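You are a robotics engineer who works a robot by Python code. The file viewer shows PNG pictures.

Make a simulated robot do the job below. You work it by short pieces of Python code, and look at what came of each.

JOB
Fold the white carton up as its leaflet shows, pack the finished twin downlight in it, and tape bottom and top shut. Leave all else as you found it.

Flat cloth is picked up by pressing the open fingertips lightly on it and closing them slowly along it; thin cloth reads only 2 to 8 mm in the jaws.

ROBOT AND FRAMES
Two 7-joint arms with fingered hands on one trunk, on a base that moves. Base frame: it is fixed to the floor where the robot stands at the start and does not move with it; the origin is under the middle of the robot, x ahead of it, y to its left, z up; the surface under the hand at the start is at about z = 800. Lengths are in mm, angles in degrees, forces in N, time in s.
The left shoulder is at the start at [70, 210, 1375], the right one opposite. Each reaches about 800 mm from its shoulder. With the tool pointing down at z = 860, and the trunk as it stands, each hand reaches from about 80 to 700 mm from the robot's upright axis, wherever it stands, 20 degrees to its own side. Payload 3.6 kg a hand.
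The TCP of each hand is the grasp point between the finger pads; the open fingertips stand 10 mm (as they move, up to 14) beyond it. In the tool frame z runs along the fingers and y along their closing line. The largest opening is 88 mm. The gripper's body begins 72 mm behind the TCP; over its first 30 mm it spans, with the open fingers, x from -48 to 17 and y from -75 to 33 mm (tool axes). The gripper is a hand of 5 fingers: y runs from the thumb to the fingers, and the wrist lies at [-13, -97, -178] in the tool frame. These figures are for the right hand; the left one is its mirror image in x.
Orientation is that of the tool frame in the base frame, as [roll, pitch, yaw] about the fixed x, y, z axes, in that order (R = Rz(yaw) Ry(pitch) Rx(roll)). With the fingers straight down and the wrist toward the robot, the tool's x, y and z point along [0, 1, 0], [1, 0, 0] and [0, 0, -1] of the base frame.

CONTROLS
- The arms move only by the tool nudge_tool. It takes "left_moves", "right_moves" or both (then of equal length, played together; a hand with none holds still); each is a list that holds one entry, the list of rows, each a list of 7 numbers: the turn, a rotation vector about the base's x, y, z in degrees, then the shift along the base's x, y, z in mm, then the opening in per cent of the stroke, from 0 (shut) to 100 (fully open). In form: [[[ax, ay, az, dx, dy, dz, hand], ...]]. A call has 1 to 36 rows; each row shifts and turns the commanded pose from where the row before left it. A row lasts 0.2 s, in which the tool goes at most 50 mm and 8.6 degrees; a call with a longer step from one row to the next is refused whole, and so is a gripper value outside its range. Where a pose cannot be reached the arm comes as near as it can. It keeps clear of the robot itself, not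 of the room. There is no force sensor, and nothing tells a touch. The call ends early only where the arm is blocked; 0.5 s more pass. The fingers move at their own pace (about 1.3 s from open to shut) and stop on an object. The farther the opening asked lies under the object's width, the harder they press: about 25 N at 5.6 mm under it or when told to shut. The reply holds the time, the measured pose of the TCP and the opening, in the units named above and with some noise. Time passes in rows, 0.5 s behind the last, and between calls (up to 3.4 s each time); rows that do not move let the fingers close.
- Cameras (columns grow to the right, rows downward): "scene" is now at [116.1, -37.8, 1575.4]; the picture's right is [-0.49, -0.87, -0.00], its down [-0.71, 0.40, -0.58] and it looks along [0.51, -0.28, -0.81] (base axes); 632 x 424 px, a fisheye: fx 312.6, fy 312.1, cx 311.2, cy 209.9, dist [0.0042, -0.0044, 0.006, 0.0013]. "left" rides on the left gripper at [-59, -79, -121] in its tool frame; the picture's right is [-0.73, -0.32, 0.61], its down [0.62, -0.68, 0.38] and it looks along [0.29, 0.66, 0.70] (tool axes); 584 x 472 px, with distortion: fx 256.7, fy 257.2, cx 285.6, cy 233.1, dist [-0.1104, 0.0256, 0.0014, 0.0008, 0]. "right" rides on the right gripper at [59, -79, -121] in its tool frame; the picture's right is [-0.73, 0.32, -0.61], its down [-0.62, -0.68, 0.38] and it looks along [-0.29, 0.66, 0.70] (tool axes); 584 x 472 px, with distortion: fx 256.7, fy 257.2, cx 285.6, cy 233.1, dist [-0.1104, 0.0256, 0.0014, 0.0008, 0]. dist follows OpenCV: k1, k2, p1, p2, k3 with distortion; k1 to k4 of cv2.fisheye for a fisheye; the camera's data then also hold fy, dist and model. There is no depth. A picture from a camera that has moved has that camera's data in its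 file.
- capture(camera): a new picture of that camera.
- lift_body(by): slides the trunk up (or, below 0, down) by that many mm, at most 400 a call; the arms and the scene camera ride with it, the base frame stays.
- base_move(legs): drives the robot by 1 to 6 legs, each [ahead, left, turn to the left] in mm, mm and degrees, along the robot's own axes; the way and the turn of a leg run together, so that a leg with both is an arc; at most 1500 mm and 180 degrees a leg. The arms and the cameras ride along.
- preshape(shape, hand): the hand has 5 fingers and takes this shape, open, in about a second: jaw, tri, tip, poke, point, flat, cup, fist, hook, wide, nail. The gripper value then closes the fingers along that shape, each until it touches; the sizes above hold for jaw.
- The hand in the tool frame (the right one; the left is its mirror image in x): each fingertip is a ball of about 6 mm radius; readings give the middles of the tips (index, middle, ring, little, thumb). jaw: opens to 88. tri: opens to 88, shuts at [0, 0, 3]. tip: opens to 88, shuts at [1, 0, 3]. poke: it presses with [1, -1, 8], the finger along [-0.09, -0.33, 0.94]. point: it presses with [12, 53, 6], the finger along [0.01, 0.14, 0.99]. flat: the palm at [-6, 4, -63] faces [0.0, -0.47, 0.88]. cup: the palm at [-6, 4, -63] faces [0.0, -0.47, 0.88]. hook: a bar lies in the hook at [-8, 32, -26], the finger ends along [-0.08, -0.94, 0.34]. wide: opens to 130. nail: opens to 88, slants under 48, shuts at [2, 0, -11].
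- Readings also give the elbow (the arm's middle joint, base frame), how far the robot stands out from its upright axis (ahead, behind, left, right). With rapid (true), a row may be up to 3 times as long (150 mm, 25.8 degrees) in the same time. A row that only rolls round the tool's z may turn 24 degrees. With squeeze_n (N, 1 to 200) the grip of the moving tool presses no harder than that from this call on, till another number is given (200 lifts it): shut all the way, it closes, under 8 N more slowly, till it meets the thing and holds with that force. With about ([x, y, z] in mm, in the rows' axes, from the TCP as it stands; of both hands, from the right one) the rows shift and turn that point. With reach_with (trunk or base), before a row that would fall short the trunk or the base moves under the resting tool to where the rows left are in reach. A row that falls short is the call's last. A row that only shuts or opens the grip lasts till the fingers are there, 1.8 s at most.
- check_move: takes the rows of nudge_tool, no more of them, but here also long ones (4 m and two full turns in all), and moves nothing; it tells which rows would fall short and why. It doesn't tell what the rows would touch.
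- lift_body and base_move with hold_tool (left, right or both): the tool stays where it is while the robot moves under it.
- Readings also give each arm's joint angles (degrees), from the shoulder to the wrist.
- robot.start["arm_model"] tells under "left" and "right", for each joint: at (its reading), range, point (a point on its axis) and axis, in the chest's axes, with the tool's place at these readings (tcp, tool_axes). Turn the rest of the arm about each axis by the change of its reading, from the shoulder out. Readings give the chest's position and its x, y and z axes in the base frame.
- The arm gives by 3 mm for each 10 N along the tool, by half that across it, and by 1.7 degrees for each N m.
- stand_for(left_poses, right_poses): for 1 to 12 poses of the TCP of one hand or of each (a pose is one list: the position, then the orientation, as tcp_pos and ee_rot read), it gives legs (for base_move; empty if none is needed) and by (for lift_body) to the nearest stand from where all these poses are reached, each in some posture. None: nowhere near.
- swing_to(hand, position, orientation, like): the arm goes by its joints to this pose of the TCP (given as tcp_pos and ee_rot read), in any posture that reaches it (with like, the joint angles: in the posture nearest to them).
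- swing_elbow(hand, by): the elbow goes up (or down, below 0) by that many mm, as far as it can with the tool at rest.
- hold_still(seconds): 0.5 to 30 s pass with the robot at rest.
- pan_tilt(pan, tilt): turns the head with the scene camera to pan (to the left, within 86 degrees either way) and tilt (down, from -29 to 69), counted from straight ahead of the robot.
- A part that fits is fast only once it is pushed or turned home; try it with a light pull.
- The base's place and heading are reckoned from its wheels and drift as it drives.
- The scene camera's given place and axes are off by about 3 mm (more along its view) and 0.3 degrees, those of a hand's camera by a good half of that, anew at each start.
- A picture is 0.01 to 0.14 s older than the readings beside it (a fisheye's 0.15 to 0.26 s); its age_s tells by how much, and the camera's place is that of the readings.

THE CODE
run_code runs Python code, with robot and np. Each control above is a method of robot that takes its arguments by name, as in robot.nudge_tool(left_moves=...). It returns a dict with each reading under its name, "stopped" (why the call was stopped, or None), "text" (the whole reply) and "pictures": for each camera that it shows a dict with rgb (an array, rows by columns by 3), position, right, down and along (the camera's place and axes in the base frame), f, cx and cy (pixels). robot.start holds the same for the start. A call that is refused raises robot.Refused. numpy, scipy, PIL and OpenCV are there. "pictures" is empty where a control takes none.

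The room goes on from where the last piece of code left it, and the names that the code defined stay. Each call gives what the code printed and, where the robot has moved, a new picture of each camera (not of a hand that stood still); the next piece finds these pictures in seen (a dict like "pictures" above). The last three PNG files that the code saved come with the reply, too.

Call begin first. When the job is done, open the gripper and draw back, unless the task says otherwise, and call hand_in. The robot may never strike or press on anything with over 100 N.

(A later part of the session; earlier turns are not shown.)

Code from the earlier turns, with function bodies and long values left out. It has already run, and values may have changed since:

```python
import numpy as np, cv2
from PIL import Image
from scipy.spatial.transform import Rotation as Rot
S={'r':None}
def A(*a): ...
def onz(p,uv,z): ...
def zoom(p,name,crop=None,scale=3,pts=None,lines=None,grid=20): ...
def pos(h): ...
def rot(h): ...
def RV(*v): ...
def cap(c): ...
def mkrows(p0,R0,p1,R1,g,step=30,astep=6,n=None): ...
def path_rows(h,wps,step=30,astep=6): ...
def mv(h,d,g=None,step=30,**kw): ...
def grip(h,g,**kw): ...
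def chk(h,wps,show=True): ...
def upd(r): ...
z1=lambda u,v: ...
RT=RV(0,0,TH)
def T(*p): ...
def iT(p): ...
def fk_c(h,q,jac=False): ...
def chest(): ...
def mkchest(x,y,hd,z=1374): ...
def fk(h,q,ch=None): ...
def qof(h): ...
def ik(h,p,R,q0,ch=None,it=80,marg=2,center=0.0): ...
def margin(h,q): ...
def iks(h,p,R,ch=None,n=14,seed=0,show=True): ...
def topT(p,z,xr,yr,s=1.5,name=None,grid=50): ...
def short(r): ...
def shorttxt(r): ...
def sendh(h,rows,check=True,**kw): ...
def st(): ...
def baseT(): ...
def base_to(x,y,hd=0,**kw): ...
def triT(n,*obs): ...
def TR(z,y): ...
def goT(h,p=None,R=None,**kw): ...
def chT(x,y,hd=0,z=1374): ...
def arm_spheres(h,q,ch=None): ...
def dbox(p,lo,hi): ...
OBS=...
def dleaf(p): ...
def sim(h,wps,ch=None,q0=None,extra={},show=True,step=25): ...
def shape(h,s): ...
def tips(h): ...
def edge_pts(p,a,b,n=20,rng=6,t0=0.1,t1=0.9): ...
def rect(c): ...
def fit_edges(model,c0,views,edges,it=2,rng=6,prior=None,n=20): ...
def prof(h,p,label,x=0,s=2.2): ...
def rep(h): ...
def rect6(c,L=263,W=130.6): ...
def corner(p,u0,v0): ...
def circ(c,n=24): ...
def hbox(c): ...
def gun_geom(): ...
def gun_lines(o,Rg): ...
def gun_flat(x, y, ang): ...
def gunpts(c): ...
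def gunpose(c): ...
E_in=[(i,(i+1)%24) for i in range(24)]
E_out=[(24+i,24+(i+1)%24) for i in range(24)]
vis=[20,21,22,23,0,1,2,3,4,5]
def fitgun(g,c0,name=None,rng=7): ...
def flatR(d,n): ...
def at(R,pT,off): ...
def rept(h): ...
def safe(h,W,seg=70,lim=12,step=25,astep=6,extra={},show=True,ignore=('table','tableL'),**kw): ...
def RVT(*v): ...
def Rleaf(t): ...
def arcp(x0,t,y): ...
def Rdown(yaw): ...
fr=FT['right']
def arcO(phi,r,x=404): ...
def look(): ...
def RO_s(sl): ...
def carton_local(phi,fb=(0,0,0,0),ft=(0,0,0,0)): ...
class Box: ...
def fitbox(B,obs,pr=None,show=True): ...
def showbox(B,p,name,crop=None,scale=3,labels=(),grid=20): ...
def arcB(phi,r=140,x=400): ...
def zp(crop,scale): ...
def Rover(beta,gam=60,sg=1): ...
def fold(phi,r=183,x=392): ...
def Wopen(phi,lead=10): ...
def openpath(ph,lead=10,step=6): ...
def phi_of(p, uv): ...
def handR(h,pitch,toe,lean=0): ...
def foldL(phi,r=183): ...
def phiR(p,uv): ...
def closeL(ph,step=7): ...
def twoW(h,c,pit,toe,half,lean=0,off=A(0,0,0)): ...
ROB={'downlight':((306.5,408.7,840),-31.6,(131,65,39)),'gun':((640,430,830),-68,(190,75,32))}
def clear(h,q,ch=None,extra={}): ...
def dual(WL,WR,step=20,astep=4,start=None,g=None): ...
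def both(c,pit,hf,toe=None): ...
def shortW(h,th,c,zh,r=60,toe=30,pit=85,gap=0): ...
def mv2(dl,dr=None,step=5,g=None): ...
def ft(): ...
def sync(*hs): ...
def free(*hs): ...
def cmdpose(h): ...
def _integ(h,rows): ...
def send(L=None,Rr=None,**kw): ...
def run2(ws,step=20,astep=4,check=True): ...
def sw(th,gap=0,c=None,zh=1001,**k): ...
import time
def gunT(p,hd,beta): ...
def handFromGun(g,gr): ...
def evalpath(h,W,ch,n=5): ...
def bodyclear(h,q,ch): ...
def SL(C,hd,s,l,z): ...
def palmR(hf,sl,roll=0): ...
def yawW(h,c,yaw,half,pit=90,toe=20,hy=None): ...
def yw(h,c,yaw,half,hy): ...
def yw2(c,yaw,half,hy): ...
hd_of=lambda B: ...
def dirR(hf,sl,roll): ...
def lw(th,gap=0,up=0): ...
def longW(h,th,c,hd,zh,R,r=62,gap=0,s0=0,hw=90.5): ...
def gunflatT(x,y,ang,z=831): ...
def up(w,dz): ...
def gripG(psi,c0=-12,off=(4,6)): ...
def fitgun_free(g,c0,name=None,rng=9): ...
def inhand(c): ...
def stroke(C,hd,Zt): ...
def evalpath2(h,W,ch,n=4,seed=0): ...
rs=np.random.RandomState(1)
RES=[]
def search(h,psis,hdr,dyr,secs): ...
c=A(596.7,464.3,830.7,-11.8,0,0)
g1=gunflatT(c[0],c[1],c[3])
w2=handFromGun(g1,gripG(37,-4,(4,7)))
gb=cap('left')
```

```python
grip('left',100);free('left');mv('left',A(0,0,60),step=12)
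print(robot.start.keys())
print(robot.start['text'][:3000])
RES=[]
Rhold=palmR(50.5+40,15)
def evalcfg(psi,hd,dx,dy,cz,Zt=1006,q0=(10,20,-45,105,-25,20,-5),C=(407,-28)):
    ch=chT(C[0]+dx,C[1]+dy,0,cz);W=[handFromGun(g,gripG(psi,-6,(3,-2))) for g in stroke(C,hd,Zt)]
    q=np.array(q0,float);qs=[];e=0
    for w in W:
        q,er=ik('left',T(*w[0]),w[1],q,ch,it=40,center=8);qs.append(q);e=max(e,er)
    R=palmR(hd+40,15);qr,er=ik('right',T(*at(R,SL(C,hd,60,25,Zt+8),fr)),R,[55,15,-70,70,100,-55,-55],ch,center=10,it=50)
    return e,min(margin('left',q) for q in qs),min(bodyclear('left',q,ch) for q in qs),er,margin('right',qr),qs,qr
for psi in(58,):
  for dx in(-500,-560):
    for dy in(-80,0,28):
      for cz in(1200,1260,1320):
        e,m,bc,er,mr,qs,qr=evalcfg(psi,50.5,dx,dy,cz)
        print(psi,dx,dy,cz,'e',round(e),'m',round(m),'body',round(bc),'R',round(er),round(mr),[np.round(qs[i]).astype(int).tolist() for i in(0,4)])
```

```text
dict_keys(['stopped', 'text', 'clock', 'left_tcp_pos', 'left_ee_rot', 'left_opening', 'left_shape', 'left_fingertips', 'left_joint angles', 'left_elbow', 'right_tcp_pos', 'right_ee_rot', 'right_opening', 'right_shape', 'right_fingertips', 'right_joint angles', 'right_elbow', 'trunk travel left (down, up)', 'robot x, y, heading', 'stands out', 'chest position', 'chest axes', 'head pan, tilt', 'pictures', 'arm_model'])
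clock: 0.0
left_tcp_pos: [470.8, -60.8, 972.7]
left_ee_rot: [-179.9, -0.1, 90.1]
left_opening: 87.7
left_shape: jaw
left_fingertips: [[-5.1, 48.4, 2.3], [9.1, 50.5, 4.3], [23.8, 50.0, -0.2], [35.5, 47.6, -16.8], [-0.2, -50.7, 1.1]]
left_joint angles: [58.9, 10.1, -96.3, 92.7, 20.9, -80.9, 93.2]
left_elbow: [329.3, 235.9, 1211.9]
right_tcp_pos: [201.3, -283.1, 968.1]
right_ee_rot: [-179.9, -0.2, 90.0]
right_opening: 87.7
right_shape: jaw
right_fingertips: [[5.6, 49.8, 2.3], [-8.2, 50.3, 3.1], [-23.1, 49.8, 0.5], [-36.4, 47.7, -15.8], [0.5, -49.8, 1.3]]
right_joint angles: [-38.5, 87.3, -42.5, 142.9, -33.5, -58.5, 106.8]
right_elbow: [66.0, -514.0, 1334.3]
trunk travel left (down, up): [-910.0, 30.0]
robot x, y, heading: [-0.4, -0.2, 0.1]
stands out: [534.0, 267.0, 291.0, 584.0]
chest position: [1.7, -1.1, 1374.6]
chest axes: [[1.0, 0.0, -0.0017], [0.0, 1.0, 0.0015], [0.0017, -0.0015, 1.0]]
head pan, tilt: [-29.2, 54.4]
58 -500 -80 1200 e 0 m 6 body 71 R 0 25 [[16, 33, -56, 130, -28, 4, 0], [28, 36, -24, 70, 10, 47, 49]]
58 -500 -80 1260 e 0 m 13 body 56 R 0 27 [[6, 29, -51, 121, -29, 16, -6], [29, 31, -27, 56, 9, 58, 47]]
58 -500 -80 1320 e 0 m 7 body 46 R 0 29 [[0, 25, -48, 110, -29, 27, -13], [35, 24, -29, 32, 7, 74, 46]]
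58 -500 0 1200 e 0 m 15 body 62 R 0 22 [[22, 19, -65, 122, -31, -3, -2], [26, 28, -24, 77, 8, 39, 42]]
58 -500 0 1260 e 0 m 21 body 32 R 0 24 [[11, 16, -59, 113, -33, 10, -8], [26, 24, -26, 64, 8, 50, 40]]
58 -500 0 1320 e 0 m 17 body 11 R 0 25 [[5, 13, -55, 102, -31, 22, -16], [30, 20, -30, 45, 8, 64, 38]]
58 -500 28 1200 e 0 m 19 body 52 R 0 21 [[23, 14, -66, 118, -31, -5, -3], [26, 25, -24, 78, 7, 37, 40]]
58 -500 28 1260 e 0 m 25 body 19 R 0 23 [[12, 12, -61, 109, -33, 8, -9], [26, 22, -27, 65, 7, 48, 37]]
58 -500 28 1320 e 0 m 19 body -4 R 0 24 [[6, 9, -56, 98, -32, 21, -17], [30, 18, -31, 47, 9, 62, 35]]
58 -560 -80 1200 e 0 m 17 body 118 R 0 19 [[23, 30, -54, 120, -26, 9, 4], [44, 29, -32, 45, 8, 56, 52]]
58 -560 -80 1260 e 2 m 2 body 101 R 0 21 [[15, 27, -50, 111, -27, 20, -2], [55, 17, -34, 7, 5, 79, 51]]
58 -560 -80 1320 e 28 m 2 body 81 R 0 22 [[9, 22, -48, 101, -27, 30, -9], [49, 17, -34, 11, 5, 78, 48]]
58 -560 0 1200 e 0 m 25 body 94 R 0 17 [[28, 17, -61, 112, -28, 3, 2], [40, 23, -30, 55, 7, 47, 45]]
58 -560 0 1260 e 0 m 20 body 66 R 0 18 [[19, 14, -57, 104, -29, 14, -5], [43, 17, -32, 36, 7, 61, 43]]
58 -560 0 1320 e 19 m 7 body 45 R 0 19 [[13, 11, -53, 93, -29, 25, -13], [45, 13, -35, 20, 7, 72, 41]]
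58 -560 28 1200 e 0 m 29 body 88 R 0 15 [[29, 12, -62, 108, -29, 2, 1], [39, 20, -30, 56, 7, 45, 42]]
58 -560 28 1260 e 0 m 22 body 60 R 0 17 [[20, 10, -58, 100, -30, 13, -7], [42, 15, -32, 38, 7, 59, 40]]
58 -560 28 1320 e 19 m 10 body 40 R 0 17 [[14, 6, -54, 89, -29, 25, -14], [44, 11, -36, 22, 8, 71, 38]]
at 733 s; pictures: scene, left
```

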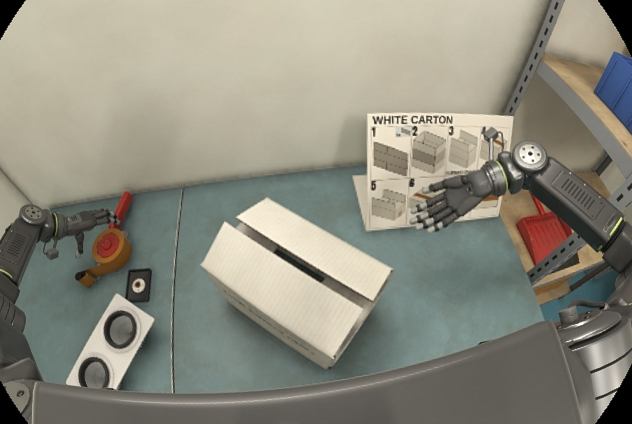

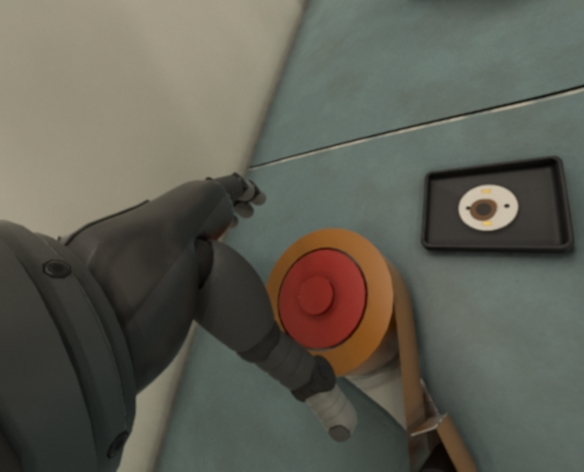

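```python
g=cap('left');c=fit_edges(gunpts,c,[g],[[E_in[i] for i in range(len(E_in))]],n=3,rng=7,it=3,prior=A(0,0,1,5,5,5));print(c)
g1=gunflatT(c[0],c[1],c[3]);w2=handFromGun(g1,gripG(58,-4,(4,4)))
mv('left',A(0,0,30),step=15)
upd(robot.lift_body(by=-55.,hold_tool='left'));st()
sim('left',[up(w2,70),w2])
r=chk('left',[(T(*up(w2,70)[0]),w2[1]),(T(*w2[0]),w2[1])],show=False);print(shorttxt(r) or 'ok')
```

```text
fit [598.6 465.2 830.7 -11.8   1.    0. ] med res 0.16 73
[598.57 465.22 830.74 -11.8    1.     0.  ]
left T [586.4 465.6 924.8] z [-0.  0. -1.] y [ 0.66 -0.75 -0.  ] open 130.0 wide q [ 51  68 -58  61 115 -63 -71] elbT [ 255.  468. 1163.]
right T [ 476.7 -263.  1039.5] z [0.05 0.98 0.17] y [ 0.01  0.17 -0.99] open 0.0 flat q [ 10  77 -24 105 139 -66  91] elbT [ 172. -523. 1163.]
baseT [ 65.97 -18.61] hd -0.3 chest z 1236.2 t 735.1
[593 468 905] q [  66   55  -77   34  126  -79 -101] err 0.0 m 2 elb [ 323  431 1160] clr (70, 'gun', 'hand')
[593 468 835] q [  68   47 -112   23  161  -72 -115] err 10.6 m 2 elb [ 344  403 1139] clr (2, 'gun', 'hand')
left hand would fall short: row 2 (row 2: joint 6 at its end (1 is at the shoulder); short by 34.0 mm and 0.0 degrees; the last pose is in reach with the trunk moved by -50.0 mm; with reach_with the robot looks for a place from which the rows are in reach)
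at 735 s; pictures: scene, right, left
```

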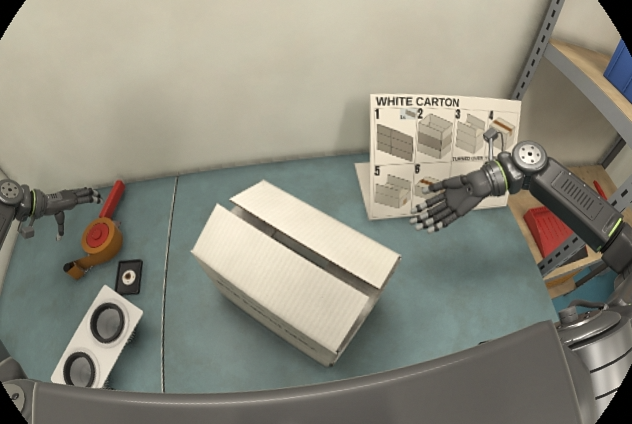

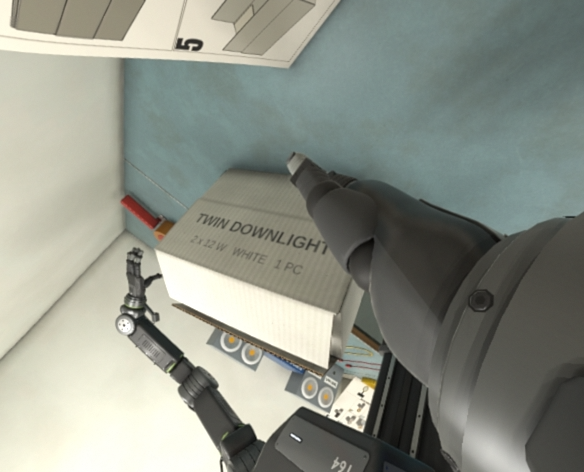

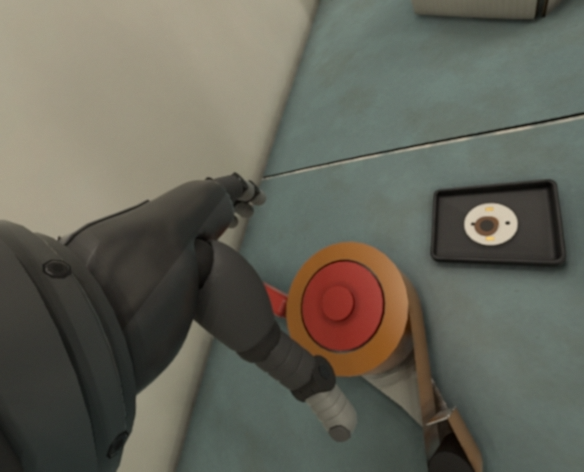

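```python
for bx,by,cz in((66,-18,1200),(80,-2,1236),(80,-2,1210)):
    for psi in(54,58):
        w=handFromGun(g1,gripG(psi,-4,(4,4)));r=sim('left',[up(w,70),w,up(w,40)],chT(bx,by,0,cz),show=False)
        print(bx,by,cz,psi,[(np.round(x[0]).astype(int).tolist(),round(x[1],1)) for x in r[:2]])
pr_=cap('right');cc,CC=chest()
pts=[cc+CC@A(x,y,z) for x in(0,100) for y in(-100,0,100) for z in(0,-100,-200,-300)]
im=zoom(pr_,None,(180,280,440,472),4,pts=pts,lines=[(cc+CC@A(100,y,0),cc+CC@A(100,y,-300)) for y in(-100,0,100)]);Image.fromarray(im).save('a.png')
print(S['r']['stands out'])
```

```text
66 -18 1200 54 [([65, 59, -69, 43, 119, -79, -91], np.float64(0.0)), ([61, 50, -68, 25, 121, -78, -102], np.float64(0.0))]
66 -18 1200 58 [([75, 58, -89, 38, 132, -79, -98], np.float64(0.0)), ([71, 45, -116, 16, 162, -79, -114], np.float64(1.4))]
80 -2 1236 54 [([54, 61, -58, 50, 115, -75, -89], np.float64(0.0)), ([51, 51, -59, 34, 116, -73, -100], np.float64(0.0))]
80 -2 1236 58 [([55, 59, -59, 46, 114, -78, -93], np.float64(0.0)), ([54, 48, -59, 27, 115, -77, -106], np.float64(0.0))]
80 -2 1210 54 [([56, 63, -58, 54, 115, -76, -86], np.float64(0.0)), ([52, 55, -58, 42, 116, -73, -95], np.float64(0.0))]
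80 -2 1210 58 [([59, 61, -62, 50, 116, -79, -90], np.float64(0.0)), ([55, 53, -62, 37, 117, -76, -100], np.float64(0.0))]
[600.0, 267.0, 624.0, 574.0]
at 735 s; pictures: a.png
```

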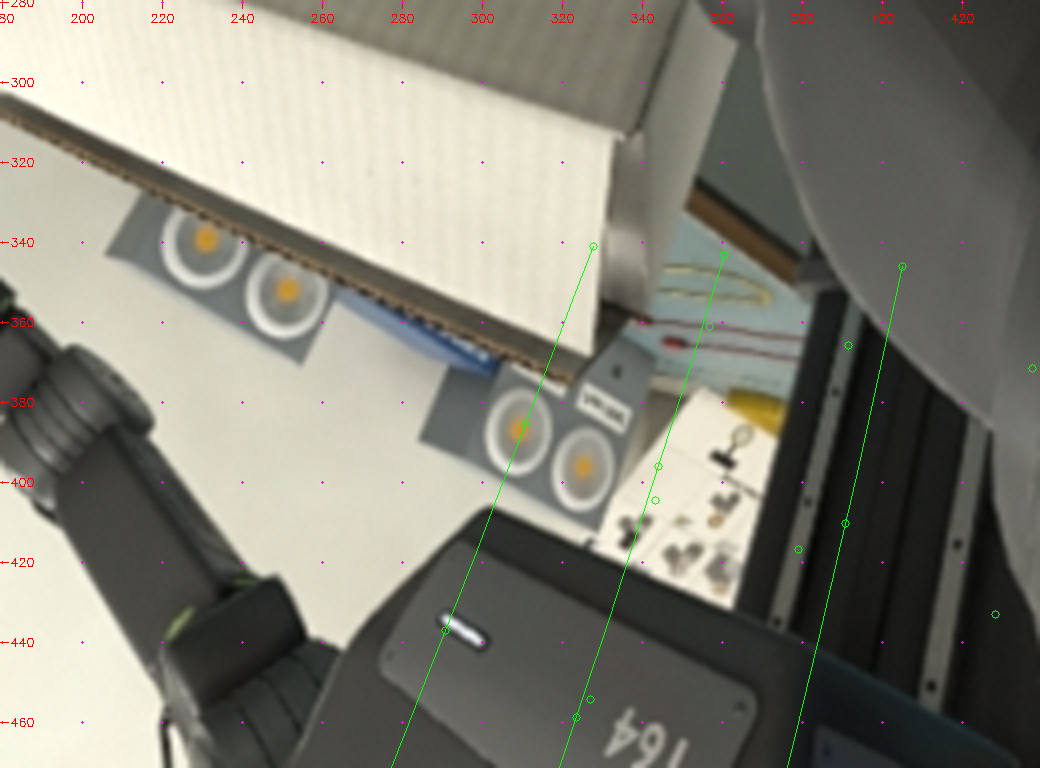

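```python
base_to(80,-4,0);upd(robot.lift_body(by=-12.));st()
w2=handFromGun(g1,gripG(56,-4,(4,4)))
goT('left',up(w2,75)[0],w2[1],step=15)
g=cap('left');c=fit_edges(gunpts,c,[g],[[E_in[i] for i in range(len(E_in))]],n=3,rng=9,it=4,prior=A(0,0,1,5,5,5));print(c)
zoom(g,'a.png',(250,200,520,472),3,lines=gun_lines(*gunpose(c)),grid=0)
g1=gunflatT(c[0],c[1],c[3]);w2=handFromGun(g1,gripG(56,-4,(4,4)))
goT('left',up(w2,45)[0],w2[1],step=15);goT('left',w2[0],w2[1],step=8)
print(S['r']['left_fingertips'],iT(pos('left')),qof('left'))
sync('left');grip('left',0);print(S['r']['left_opening'],S['r']['left_fingertips'],iT(pos('left')))
upd(robot.hold_still(seconds=1.5));print(S['r']['left_opening'],S['r']['left_fingertips'],iT(pos('left')))
gb=cap('left');zoom(gb,'b.png',None,1.5,lines=gun_lines(*gunpose(c)))
```

```text
left T [601.9 481.5 913.8] z [-0. -0. -1.] y [ 0.66 -0.75 -0.  ] open 130.0 wide q [ 52  68 -58  61 115 -63 -70] elbT [ 269.  482. 1150.]
right T [ 491.5 -248.8 1029.3] z [0.05 0.98 0.17] y [ 0.01  0.17 -0.99] open 0.0 flat q [ 10  77 -24 105 139 -66  91] elbT [ 188. -506. 1152.]
baseT [78.65 -0.35] hd -0.4 chest z 1224.0 t 737.6
fit [595.  464.7 829.7 -11.8   0.9  -0. ] med res 0.17 78
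[595.04 464.72 829.69 -11.8    0.94  -0.  ]
[[-5.7, 69.7, -12.5], [9.2, 71.4, -10.8], [23.1, 70.9, -14.3], [37.4, 63.6, -31.1], [-0.9, -70.8, -12.4]] [588.33 467.46 834.8 ] [ 49.3  54.7 -56.1  40.2 114.2 -74.2 -98.4]
118.9 [[-5.5, 63.0, -4.6], [9.7, 62.7, -4.0], [22.7, 58.5, -5.0], [36.0, 53.4, -20.2], [-1.2, -68.4, -10.3]] [589.27 466.55 834.5 ]
117.9 [[-5.5, 63.0, -4.6], [9.3, 61.0, -4.1], [22.7, 58.5, -5.0], [36.0, 53.4, -20.2], [0.4, -67.3, -9.5]] [589.03 466.7  834.4 ]
at 744 s; pictures: scene, right, left, a.png, b.png
```

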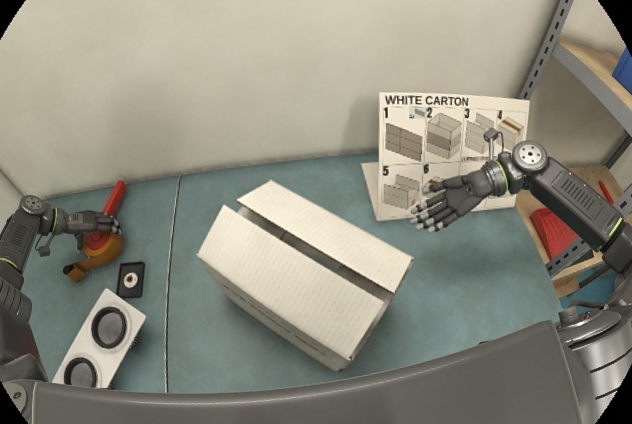

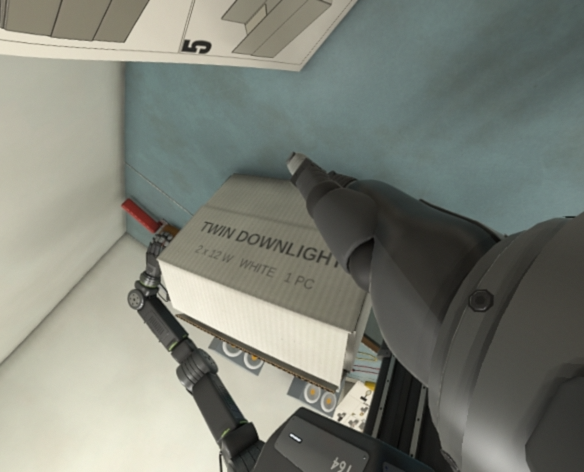

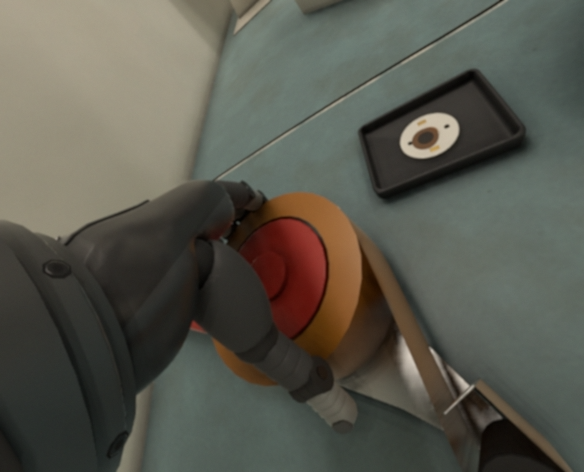

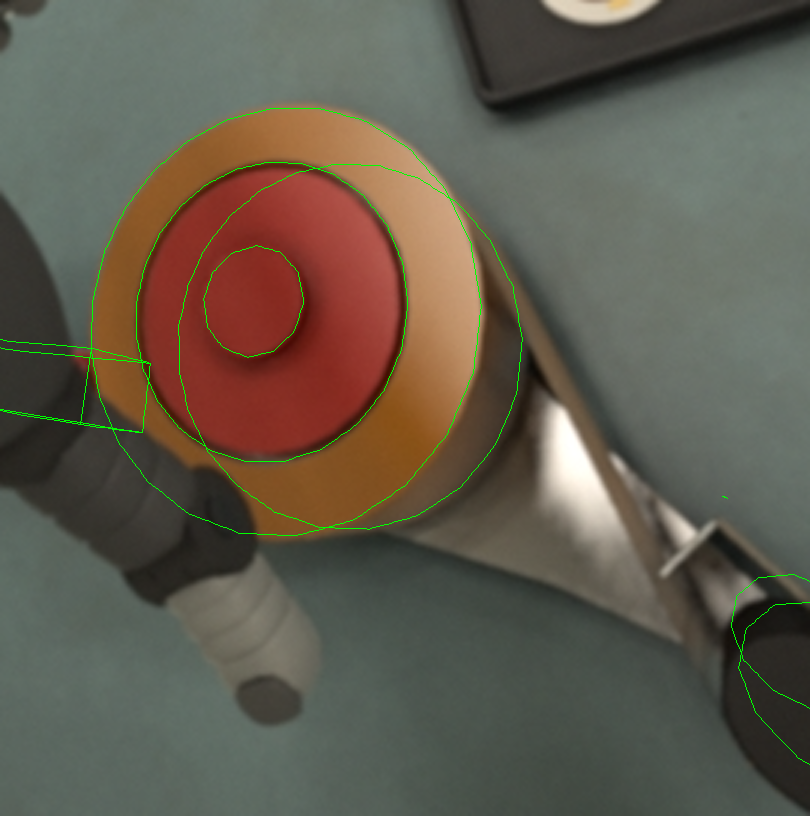

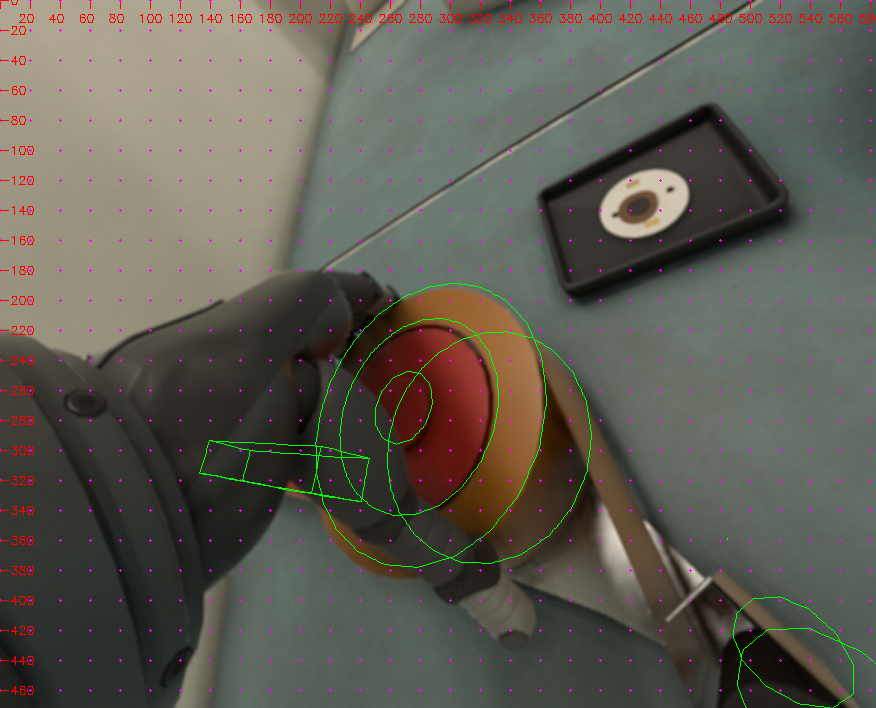

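```python
pc,Rc=cmdpose('left');cen=T(594,466,834.5)
rows=[];p0,R0=pc,Rc
for i in range(1,13):
    M=RV(0,0,35*i/12);p1=cen+T(-3,8,0)*i/12+M@(pc-cen);p1[2]=pc[2];R1=M@Rc
    rows+=mkrows(p0,R0,p1,R1,0,n=1);p0,R0=p1,R1
sendh('left',rows);print(S['r']['left_opening'],S['r']['left_fingertips'],iT(pos('left')))
grip('left',100);free('left');mv('left',A(0,0,70),step=12)
g1=gunflatT(591,474,23);w2=handFromGun(g1,gripG(80,-4,(4,4)))
goT('left',up(w2,75)[0],w2[1],step=15)
g=cap('left');zoom(g,'a.png',None,2,lines=gun_lines(*gunpose(A(591,474,830,23,0,0))))
```

```text
103.6 [[-5.7, 57.2, -2.1], [10.4, 57.5, -1.2], [22.9, 54.8, -2.4], [36.3, 50.3, -17.4], [-0.1, -58.5, -3.0]] [586.64 471.06 837.3 ]
at 752 s; pictures: scene, left, a.png
```

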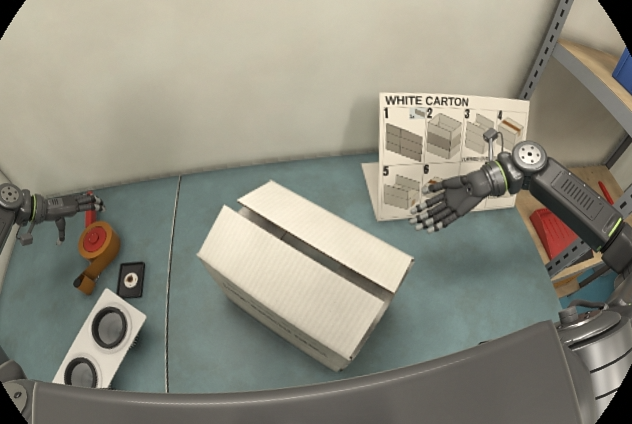

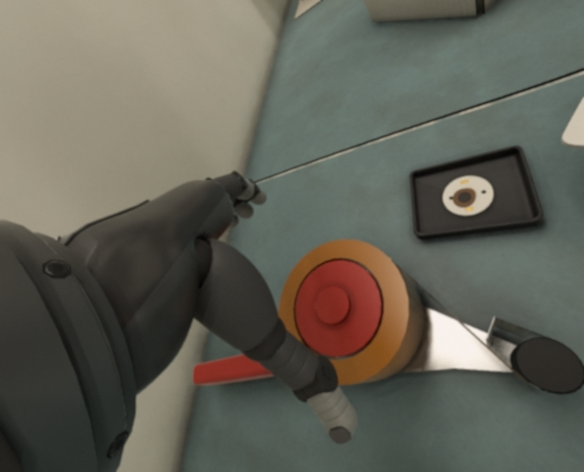

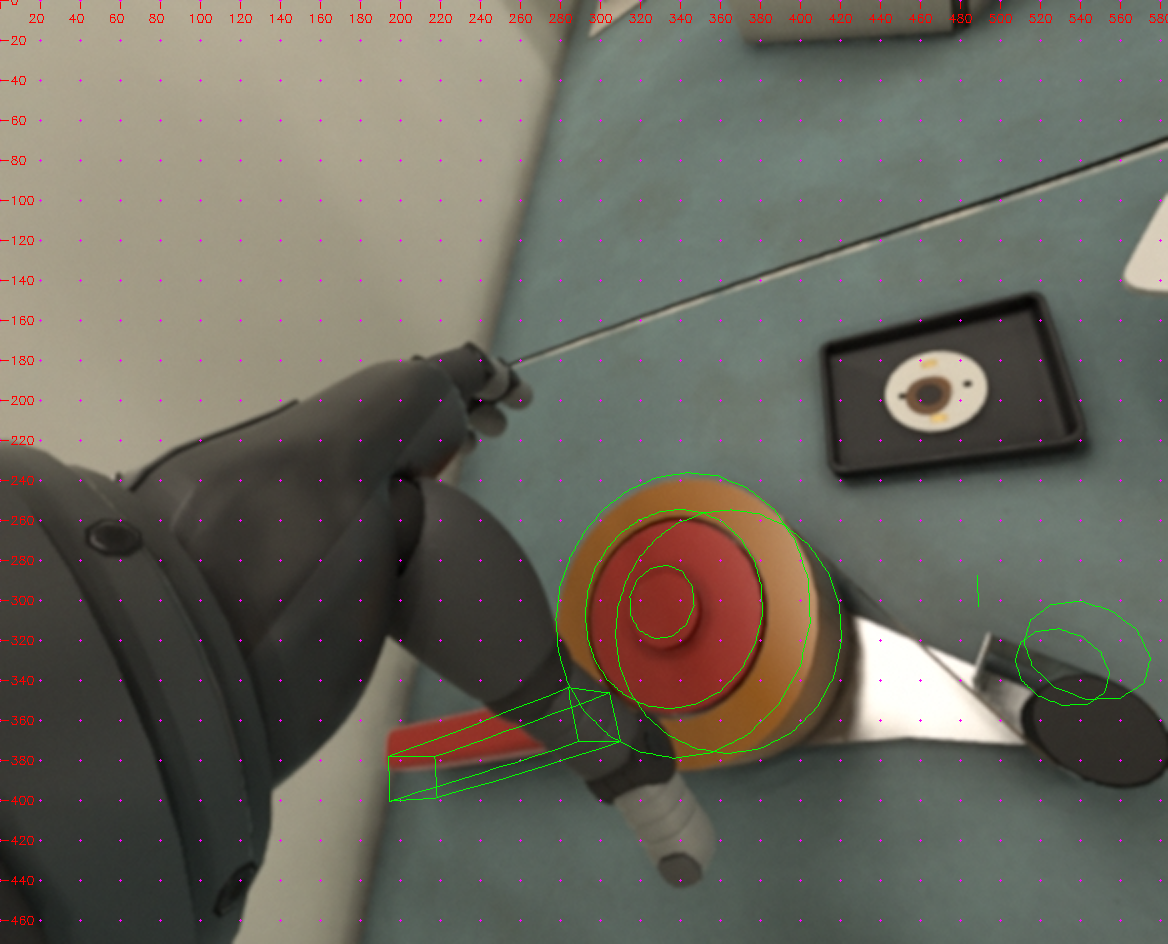

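```python
best=None
for a0 in(14,17):
    cc=fit_edges(gunpts,A(589,478,830,a0,0,0),[g],[[E_in[i] for i in range(len(E_in))]],n=3,rng=8,it=4,prior=A(0,0,1,5,5,5))
X=iT(onz(g,(549,365),856));print(cc,X, np.hypot(*(X[:2]-cc[:2])), np.degrees(np.arctan2(*(X[:2]-cc[:2])[::-1])))
Xh=iT(onz(g,[(194,367),(194,384)],847)[0]);print(Xh)
def evalcfg(psi,hd,bx,by,bh,cz,Zt=1006,q0=(25,15,-60,110,-28,0,0),C=(407,-28)):
    ch=chT(bx,by,bh,cz);W=[handFromGun(g,gripG(psi,-6,(3,-2))) for g in stroke(C,hd,Zt)]
    q=np.array(q0,float);qs=[];e=0
    for w in W:
        q,er=ik('left',T(*w[0]),w[1],q,ch,it=40,center=8);qs.append(q);e=max(e,er)
    R=palmR(hd+35,15);qr,er=ik('right',T(*at(R,SL(C,hd,60,25,Zt+8),fr)),R,[55,15,-70,70,100,-55,-55],ch,center=10,it=50)
    return e,min(margin('left',q) for q in qs),min(bodyclear('left',q,ch) for q in qs),er,margin('right',qr),qs,qr
for bx in(-110,-150):
  for by,bh in((-10,0),(-60,0),(-30,-8)):
    for cz in(1160,1210,1260):
        e,m,bc,er,mr,qs,qr=evalcfg(70,50.5,bx,by,bh,cz)
        print(bx,by,bh,cz,'e',round(e),'m',round(m),'body',round(bc),'R',round(er),round(mr),[np.round(qs[i]).astype(int).tolist() for i in(0,2,4)])
```

```text
fit [589.4 477.2 830.3  14.    0.   -0. ] med res 0.07 74
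fit [589.4 477.1 830.2  17.    0.   -0. ] med res 0.14 75
[589.37 477.12 830.23  17.     0.04  -0.04] [470.16 505.98 856.  ] 122.65528758139341 166.3907169415317
[759.74 548.6  847.  ]
-110 -10 0 1160 e 0 m 16 body 115 R 0 22 [[45, 20, -76, 123, -24, -17, -1], [40, 35, -45, 116, -7, 8, 20], [36, 31, -32, 74, 9, 41, 36]]
-110 -10 0 1210 e 0 m 19 body 98 R 0 24 [[35, 20, -73, 118, -30, -8, -3], [32, 32, -42, 112, -12, 15, 18], [34, 27, -31, 65, 6, 49, 35]]
-110 -10 0 1260 e 0 m 23 body 70 R 0 26 [[24, 18, -68, 111, -35, 2, -7], [25, 29, -40, 107, -16, 22, 16], [34, 22, -31, 53, 2, 58, 34]]
-110 -60 0 1160 e 0 m 10 body 110 R 0 24 [[43, 30, -73, 129, -23, -13, 0], [36, 42, -40, 117, -4, 14, 22], [37, 36, -33, 70, 11, 46, 39]]
-110 -60 0 1210 e 0 m 13 body 97 R 0 26 [[32, 29, -70, 124, -30, -5, -2], [28, 39, -37, 113, -9, 20, 20], [35, 31, -31, 61, 7, 54, 39]]
-110 -60 0 1260 e 0 m 17 body 82 R 0 28 [[21, 26, -64, 117, -34, 5, -6], [22, 35, -36, 108, -13, 27, 17], [36, 26, -31, 48, 4, 64, 38]]
-110 -30 -8 1160 e 0 m 7 body 102 R 0 21 [[39, 31, -70, 132, -24, -19, -3], [27, 45, -30, 123, -7, 8, 22], [24, 39, -19, 81, 9, 40, 38]]
-110 -30 -8 1210 e 0 m 11 body 87 R 0 23 [[27, 30, -65, 126, -32, -10, -4], [19, 41, -28, 119, -13, 15, 20], [22, 35, -18, 73, 5, 48, 37]]
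-110 -30 -8 1260 e 0 m 16 body 72 R 0 24 [[16, 27, -59, 119, -36, 1, -8], [13, 36, -26, 114, -16, 23, 17], [23, 31, -19, 62, 3, 57, 36]]
-150 -10 0 1160 e 0 m 23 body 141 R 0 19 [[48, 20, -74, 116, -23, -11, 2], [44, 32, -46, 106, -6, 13, 21], [45, 27, -37, 59, 9, 47, 37]]
-150 -10 0 1210 e 0 m 25 body 117 R 0 21 [[37, 19, -70, 111, -29, -3, -1], [37, 29, -44, 103, -11, 19, 19], [44, 22, -35, 48, 5, 56, 37]]
-150 -10 0 1260 e 0 m 12 body 91 R 0 22 [[28, 16, -66, 105, -33, 6, -5], [31, 26, -41, 98, -15, 26, 17], [47, 15, -35, 28, 2, 69, 36]]
-150 -60 0 1160 e 0 m 17 body 140 R 0 21 [[46, 29, -71, 122, -23, -7, 4], [42, 39, -42, 107, -5, 18, 24], [46, 31, -37, 55, 9, 52, 42]]
-150 -60 0 1210 e 0 m 20 body 128 R 0 23 [[35, 27, -67, 117, -28, 0, 0], [35, 36, -40, 104, -9, 24, 21], [46, 25, -36, 42, 6, 61, 41]]
-150 -60 0 1260 e 1 m 2 body 106 R 0 24 [[25, 25, -62, 110, -32, 9, -4], [29, 33, -38, 99, -12, 31, 18], [53, 16, -35, 14, 1, 79, 40]]
-150 -30 -8 1160 e 0 m 14 body 132 R 0 17 [[42, 32, -67, 125, -24, -13, 1], [33, 43, -34, 114, -6, 13, 23], [34, 37, -25, 68, 9, 45, 39]]
-150 -30 -8 1210 e 0 m 17 body 119 R 0 19 [[31, 29, -63, 120, -30, -5, -2], [26, 39, -31, 110, -11, 19, 21], [33, 33, -24, 59, 5, 53, 38]]
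-150 -30 -8 1260 e 0 m 17 body 101 R 0 20 [[20, 26, -57, 113, -34, 5, -6], [20, 35, -29, 105, -13, 26, 17], [35, 28, -25, 45, 3, 64, 37]]
at 752 s; pictures: none, as the robot has not moved
```

```python
c=A(589.4,477.1,830.3,15.6,0,0)
g1=gunflatT(c[0],c[1],c[3]);w2=handFromGun(g1,gripG(70,-4,(4,3)))
goT('left',up(w2,45)[0],w2[1],step=15);goT('left',w2[0],w2[1],step=8)
sync('left');grip('left',0);print(S['r']['left_opening'],S['r']['left_fingertips'],iT(pos('left')))
upd(robot.hold_still(seconds=2));print(S['r']['left_opening'],S['r']['left_fingertips'],iT(pos('left')))
if S['r']['left_opening']<106:
    mv('left',A(0,0,35),step=5);upd(robot.hold_still(seconds=2));print(S['r']['left_opening'],S['r']['left_fingertips'],iT(pos('left')))
gb=cap('left');zoom(gb,'b.png',None,2,lines=gun_lines(*gunpose(c+A(0,0,pos('left')[2]-836,0,0,0))))
```

```text
117.9 [[-5.1, 61.1, -6.2], [10.0, 59.5, -2.8], [22.6, 59.0, -4.8], [35.9, 52.6, -19.8], [-0.7, -66.7, -8.9]] [584.26 476.25 835.5 ]
101.1 [[-5.3, 57.0, -3.3], [9.6, 55.7, 0.9], [23.4, 54.8, -2.6], [36.3, 47.1, -16.5], [-2.8, -56.3, -3.4]] [583.77 474.9  837.5 ]
100.1 [[-6.1, 55.1, -2.3], [8.8, 55.0, 1.1], [21.4, 53.1, -1.4], [36.0, 45.3, -13.8], [-2.8, -58.8, -3.1]] [584.23 477.68 869.7 ]
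at 761 s; pictures: scene, left, b.png
```

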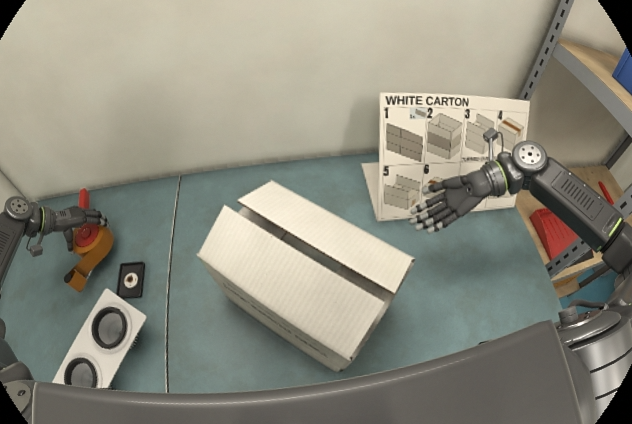

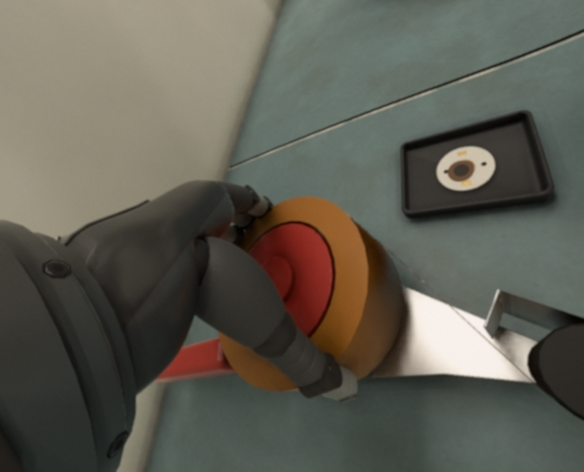

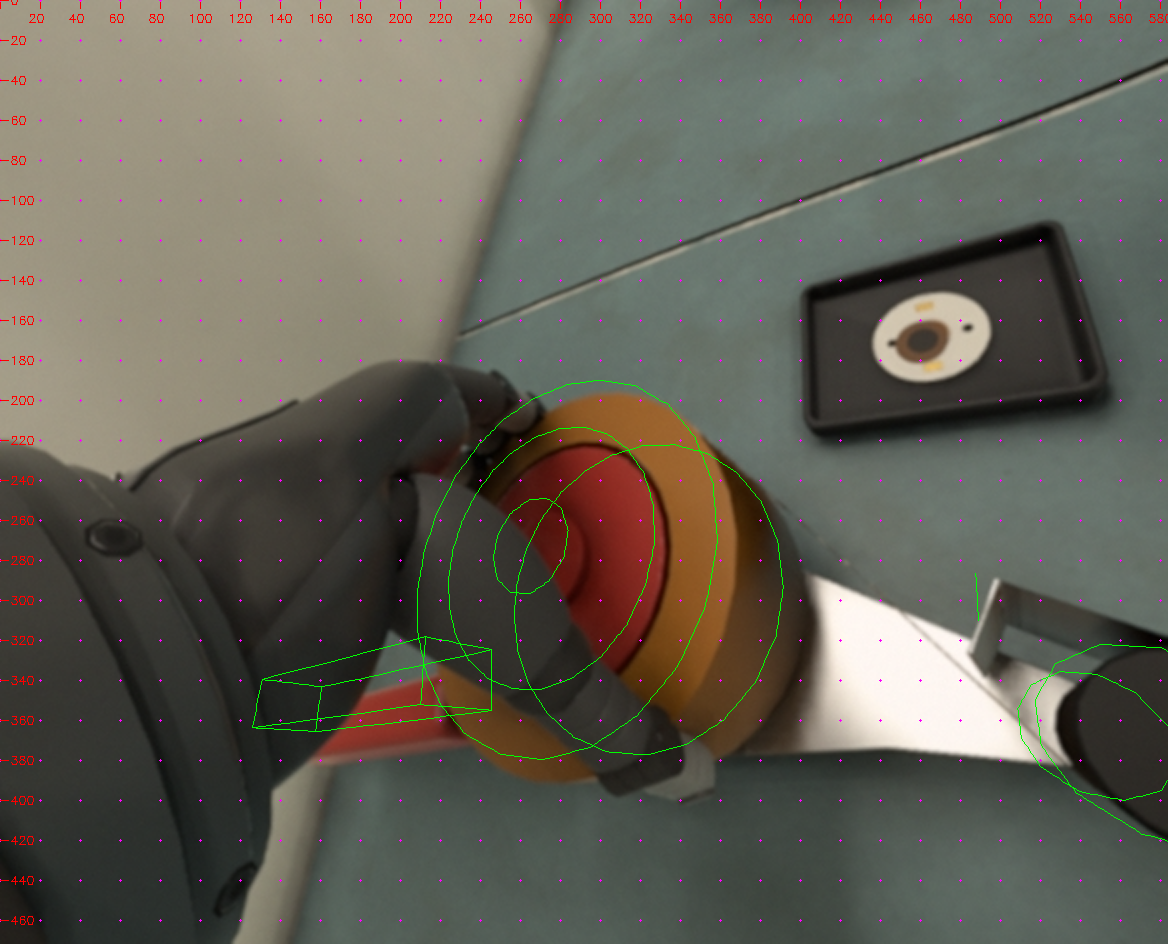

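```python
mv('left',T(-25,-15,75),step=8);free('left')
mv('right',T(0,-40,90),step=25)
upd(robot.lift_body(by=float(1265-S['r']['chest position'][2])))
base_to(-118,-12,0);st();print(S['r']['left_fingertips'])
gb=cap('left');zoom(gb,'b.png',None,1.5)
```

```text
left T [360.6 453.4 982.4] z [-0.  0. -1.] y [ 0.59 -0.81 -0.  ] open 99.7 wide q [ 47  78 -55  77 118 -63 -69] elbT [  26.  492. 1217.]
right T [ 297.3 -295.8 1155.5] z [0.04 0.98 0.17] y [ 0.01  0.17 -0.99] open 0.0 flat q [ 13  89 -18 104 151 -72  93] elbT [ -14. -531. 1252.]
baseT [-114.14   -9.92] hd 0.3 chest z 1260.8 t 768.9
[[-5.7, 56.0, -1.2], [8.8, 55.0, 1.1], [21.4, 53.1, -1.4], [36.9, 45.5, -14.1], [-1.6, -57.7, -3.4]]
at 769 s; pictures: scene, right, left, b.png
```

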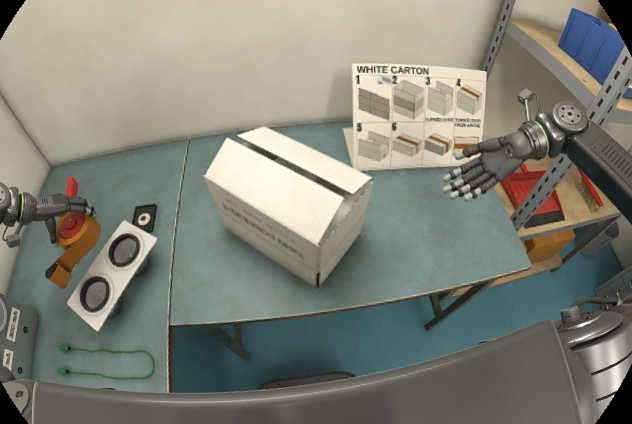

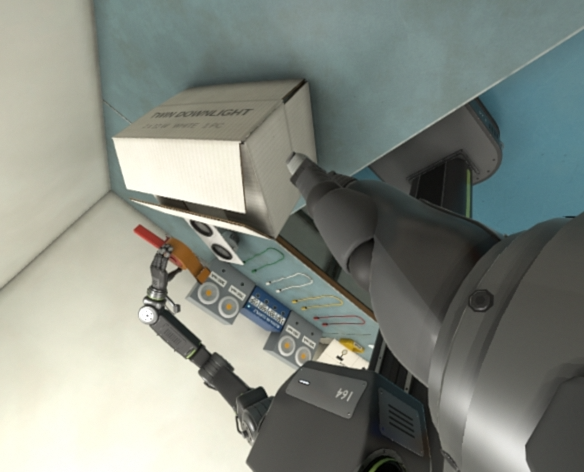

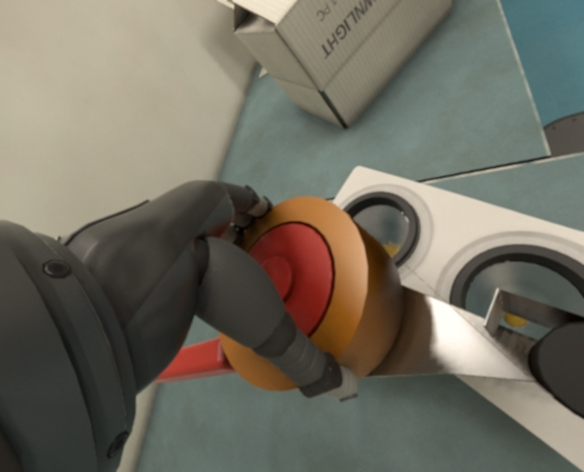

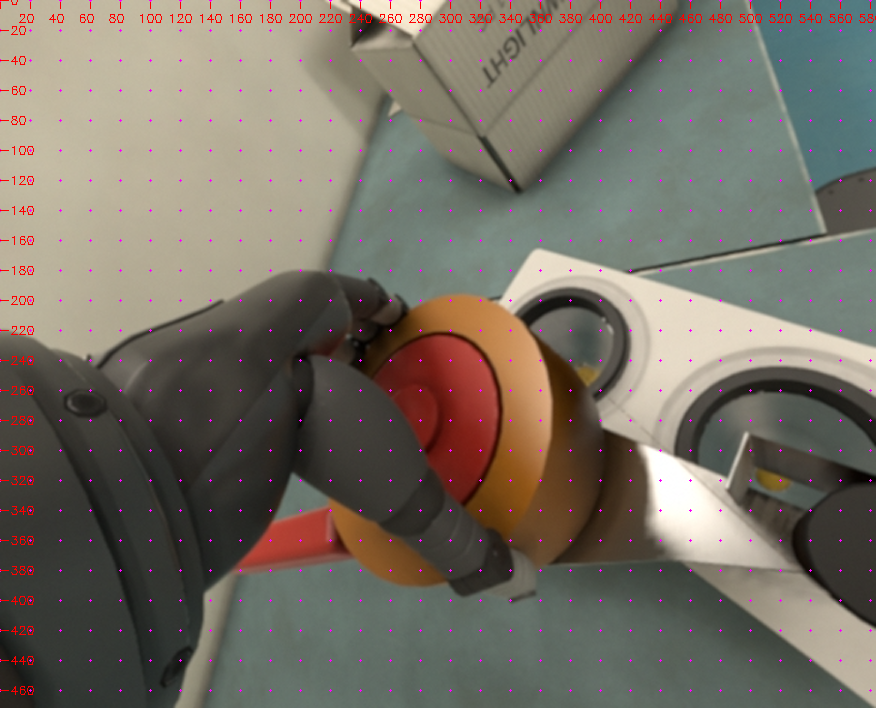

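```python
GR=gripG(70,-6,(3,-2))
def gunFromHand(p,R,gr=None):
    gr=gr or GR;Rg=RT.T@R@gr[1].T;return iT(p)-Rg@gr[0],Rg
def obsdist(c):
    ds={k:dbox(c,*b) for k,b in OBS.items()};ds['leaf']=dleaf(c)
    for k,(o,yw,hs) in ROB.items():
        ca,sa=np.cos(np.radians(yw)),np.sin(np.radians(yw));d=c-np.array(o)
        ds[k]=dbox(A(ca*d[0]+sa*d[1],-sa*d[0]+ca*d[1],d[2]),-np.array(hs),np.array(hs))
    return ds
def gunclear(p,R):
    o,Rg=gunFromHand(p,R);best=(999,)
    for v,r,n in(((0,0,0),30,'roller'),((106.7,59.6,0),62,'roll'),((200,35,0),22,'h1'),((285,35,0),22,'h2')):
        c=o+Rg@np.array(v,float);ds=obsdist(c);cc,CC=chest();ds['robot']=dbox(CC.T@(T(*c)-cc),(-130,-260,-150),(150,260,330))
        for k,d in ds.items():
            if d-r<best[0]: best=(round(d-r),k,n)
    return best
ROB.pop('gun',None)
def jpath(h,q1,n=18,show=True,q0=None):
    q0=qof(h) if q0 is None else q0;W=[]
    p0,R0,_=fk(h,q0);dp=pos(h)-p0;dR=Rot.from_matrix(rot(h)@R0.T).as_rotvec(degrees=True)
    for i in range(1,n+1):
        f=i/n;q=q0+(q1-q0)*f;p,R,_=fk(h,q);W.append((p+dp*(1-f),RV(dR*(1-f))@R))
        if show and i%3==0: print(np.round(iT(p)).astype(int),np.round(q).astype(int),'arm',clear(h,q)[0],'gun',gunclear(p,R) if h=='left' else '')
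    return W
wU=handFromGun(gunT((330,150,1080),50.5,55),GR)
qU,e=ik('left',T(*wU[0]),wU[1],[25,29,-40,107,-16,22,16],center=5);print(qU,e)
W=jpath('left',qU)
r=chk('left',W,show=False);print(shorttxt(r) or 'ok')
```

```text
[ -1.95  56.34  -6.25 123.41   3.17  34.5   24.16] 1.2795957442836412e-05
[408 434 968] [ 39  75 -47  85  99 -47 -53] arm (118, 'downlight', 'hand') gun (23, 'downlight', 'roll')
[455 397 986] [ 30  71 -39  93  80 -30 -38] arm (137, 'downlight', 'hand') gun (22, 'downlight', 'roller')
[ 481  342 1035] [ 22  67 -31 100  61 -14 -22] arm (157, 'downlight', 'cam') gun (39, 'downlight', 'roller')
[ 471  278 1102] [ 14  64 -23 108  42   2  -7] arm (145, 'carton', 'hand') gun (89, 'downlight', 'roller')
[ 417  214 1165] [  6  60 -14 116  22  18   9] arm (153, 'carton', 'hand') gun (40, 'carton', 'roller')
[ 331  161 1202] [ -2  56  -6 123   3  35  24] arm (186, 'carton', 'hand') gun (55, 'carton', 'roller')
ok
at 769 s; pictures: scene
```

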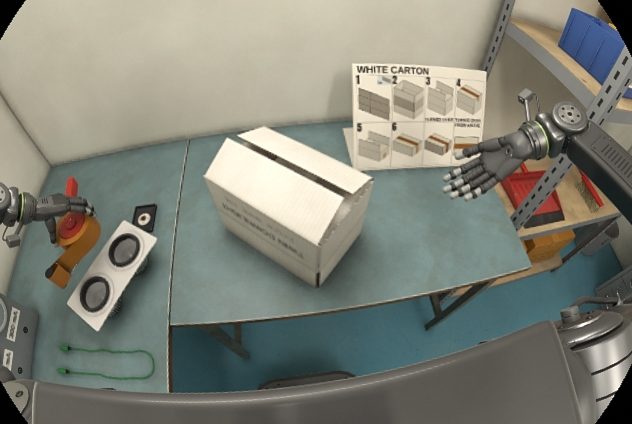

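```python
W2=[(p+A(0,0,60*np.sin(np.pi*min(1,(i+1)/18*1.0))**0.6),R) for i,(p,R) in enumerate(W)]
r=chk('left',W2,show=False);print(shorttxt(r) or 'ok')
if not short(r):
    sync('left')
    for k in range(3):
        sendh('left',path_rows('left',W2[6*k:6*k+6],step=15,astep=3.5))
        print(np.round(qof('left')),iT(pos('left')).round(),(pos('left')-W2[6*k+5][0]).round(1),gunclear(pos('left'),rot('left')),S['r']['left_opening'])
    free('left')
gb=cap('left');zoom(gb,'b.png',None,1.5)
```

```text
ok
[ 49.  78. -55.  96.  85. -32. -34.] [ 456.  398. 1041.] [-0.2  1.4 -0.1] (77, 'downlight', 'roller') 99.1
[ 20.  69. -22. 112.  36.  -4.   6.] [ 471.  276. 1157.] [-0.5 -1.1  0.4] (100, 'carton', 'roller') 99.0
[  1.  68. -16. 124.  25.  38.   5.] [ 331.  161. 1202.] [0.5 0.5 0.7] (56, 'carton', 'roller') 98.2
at 780 s; pictures: scene, left, b.png
```

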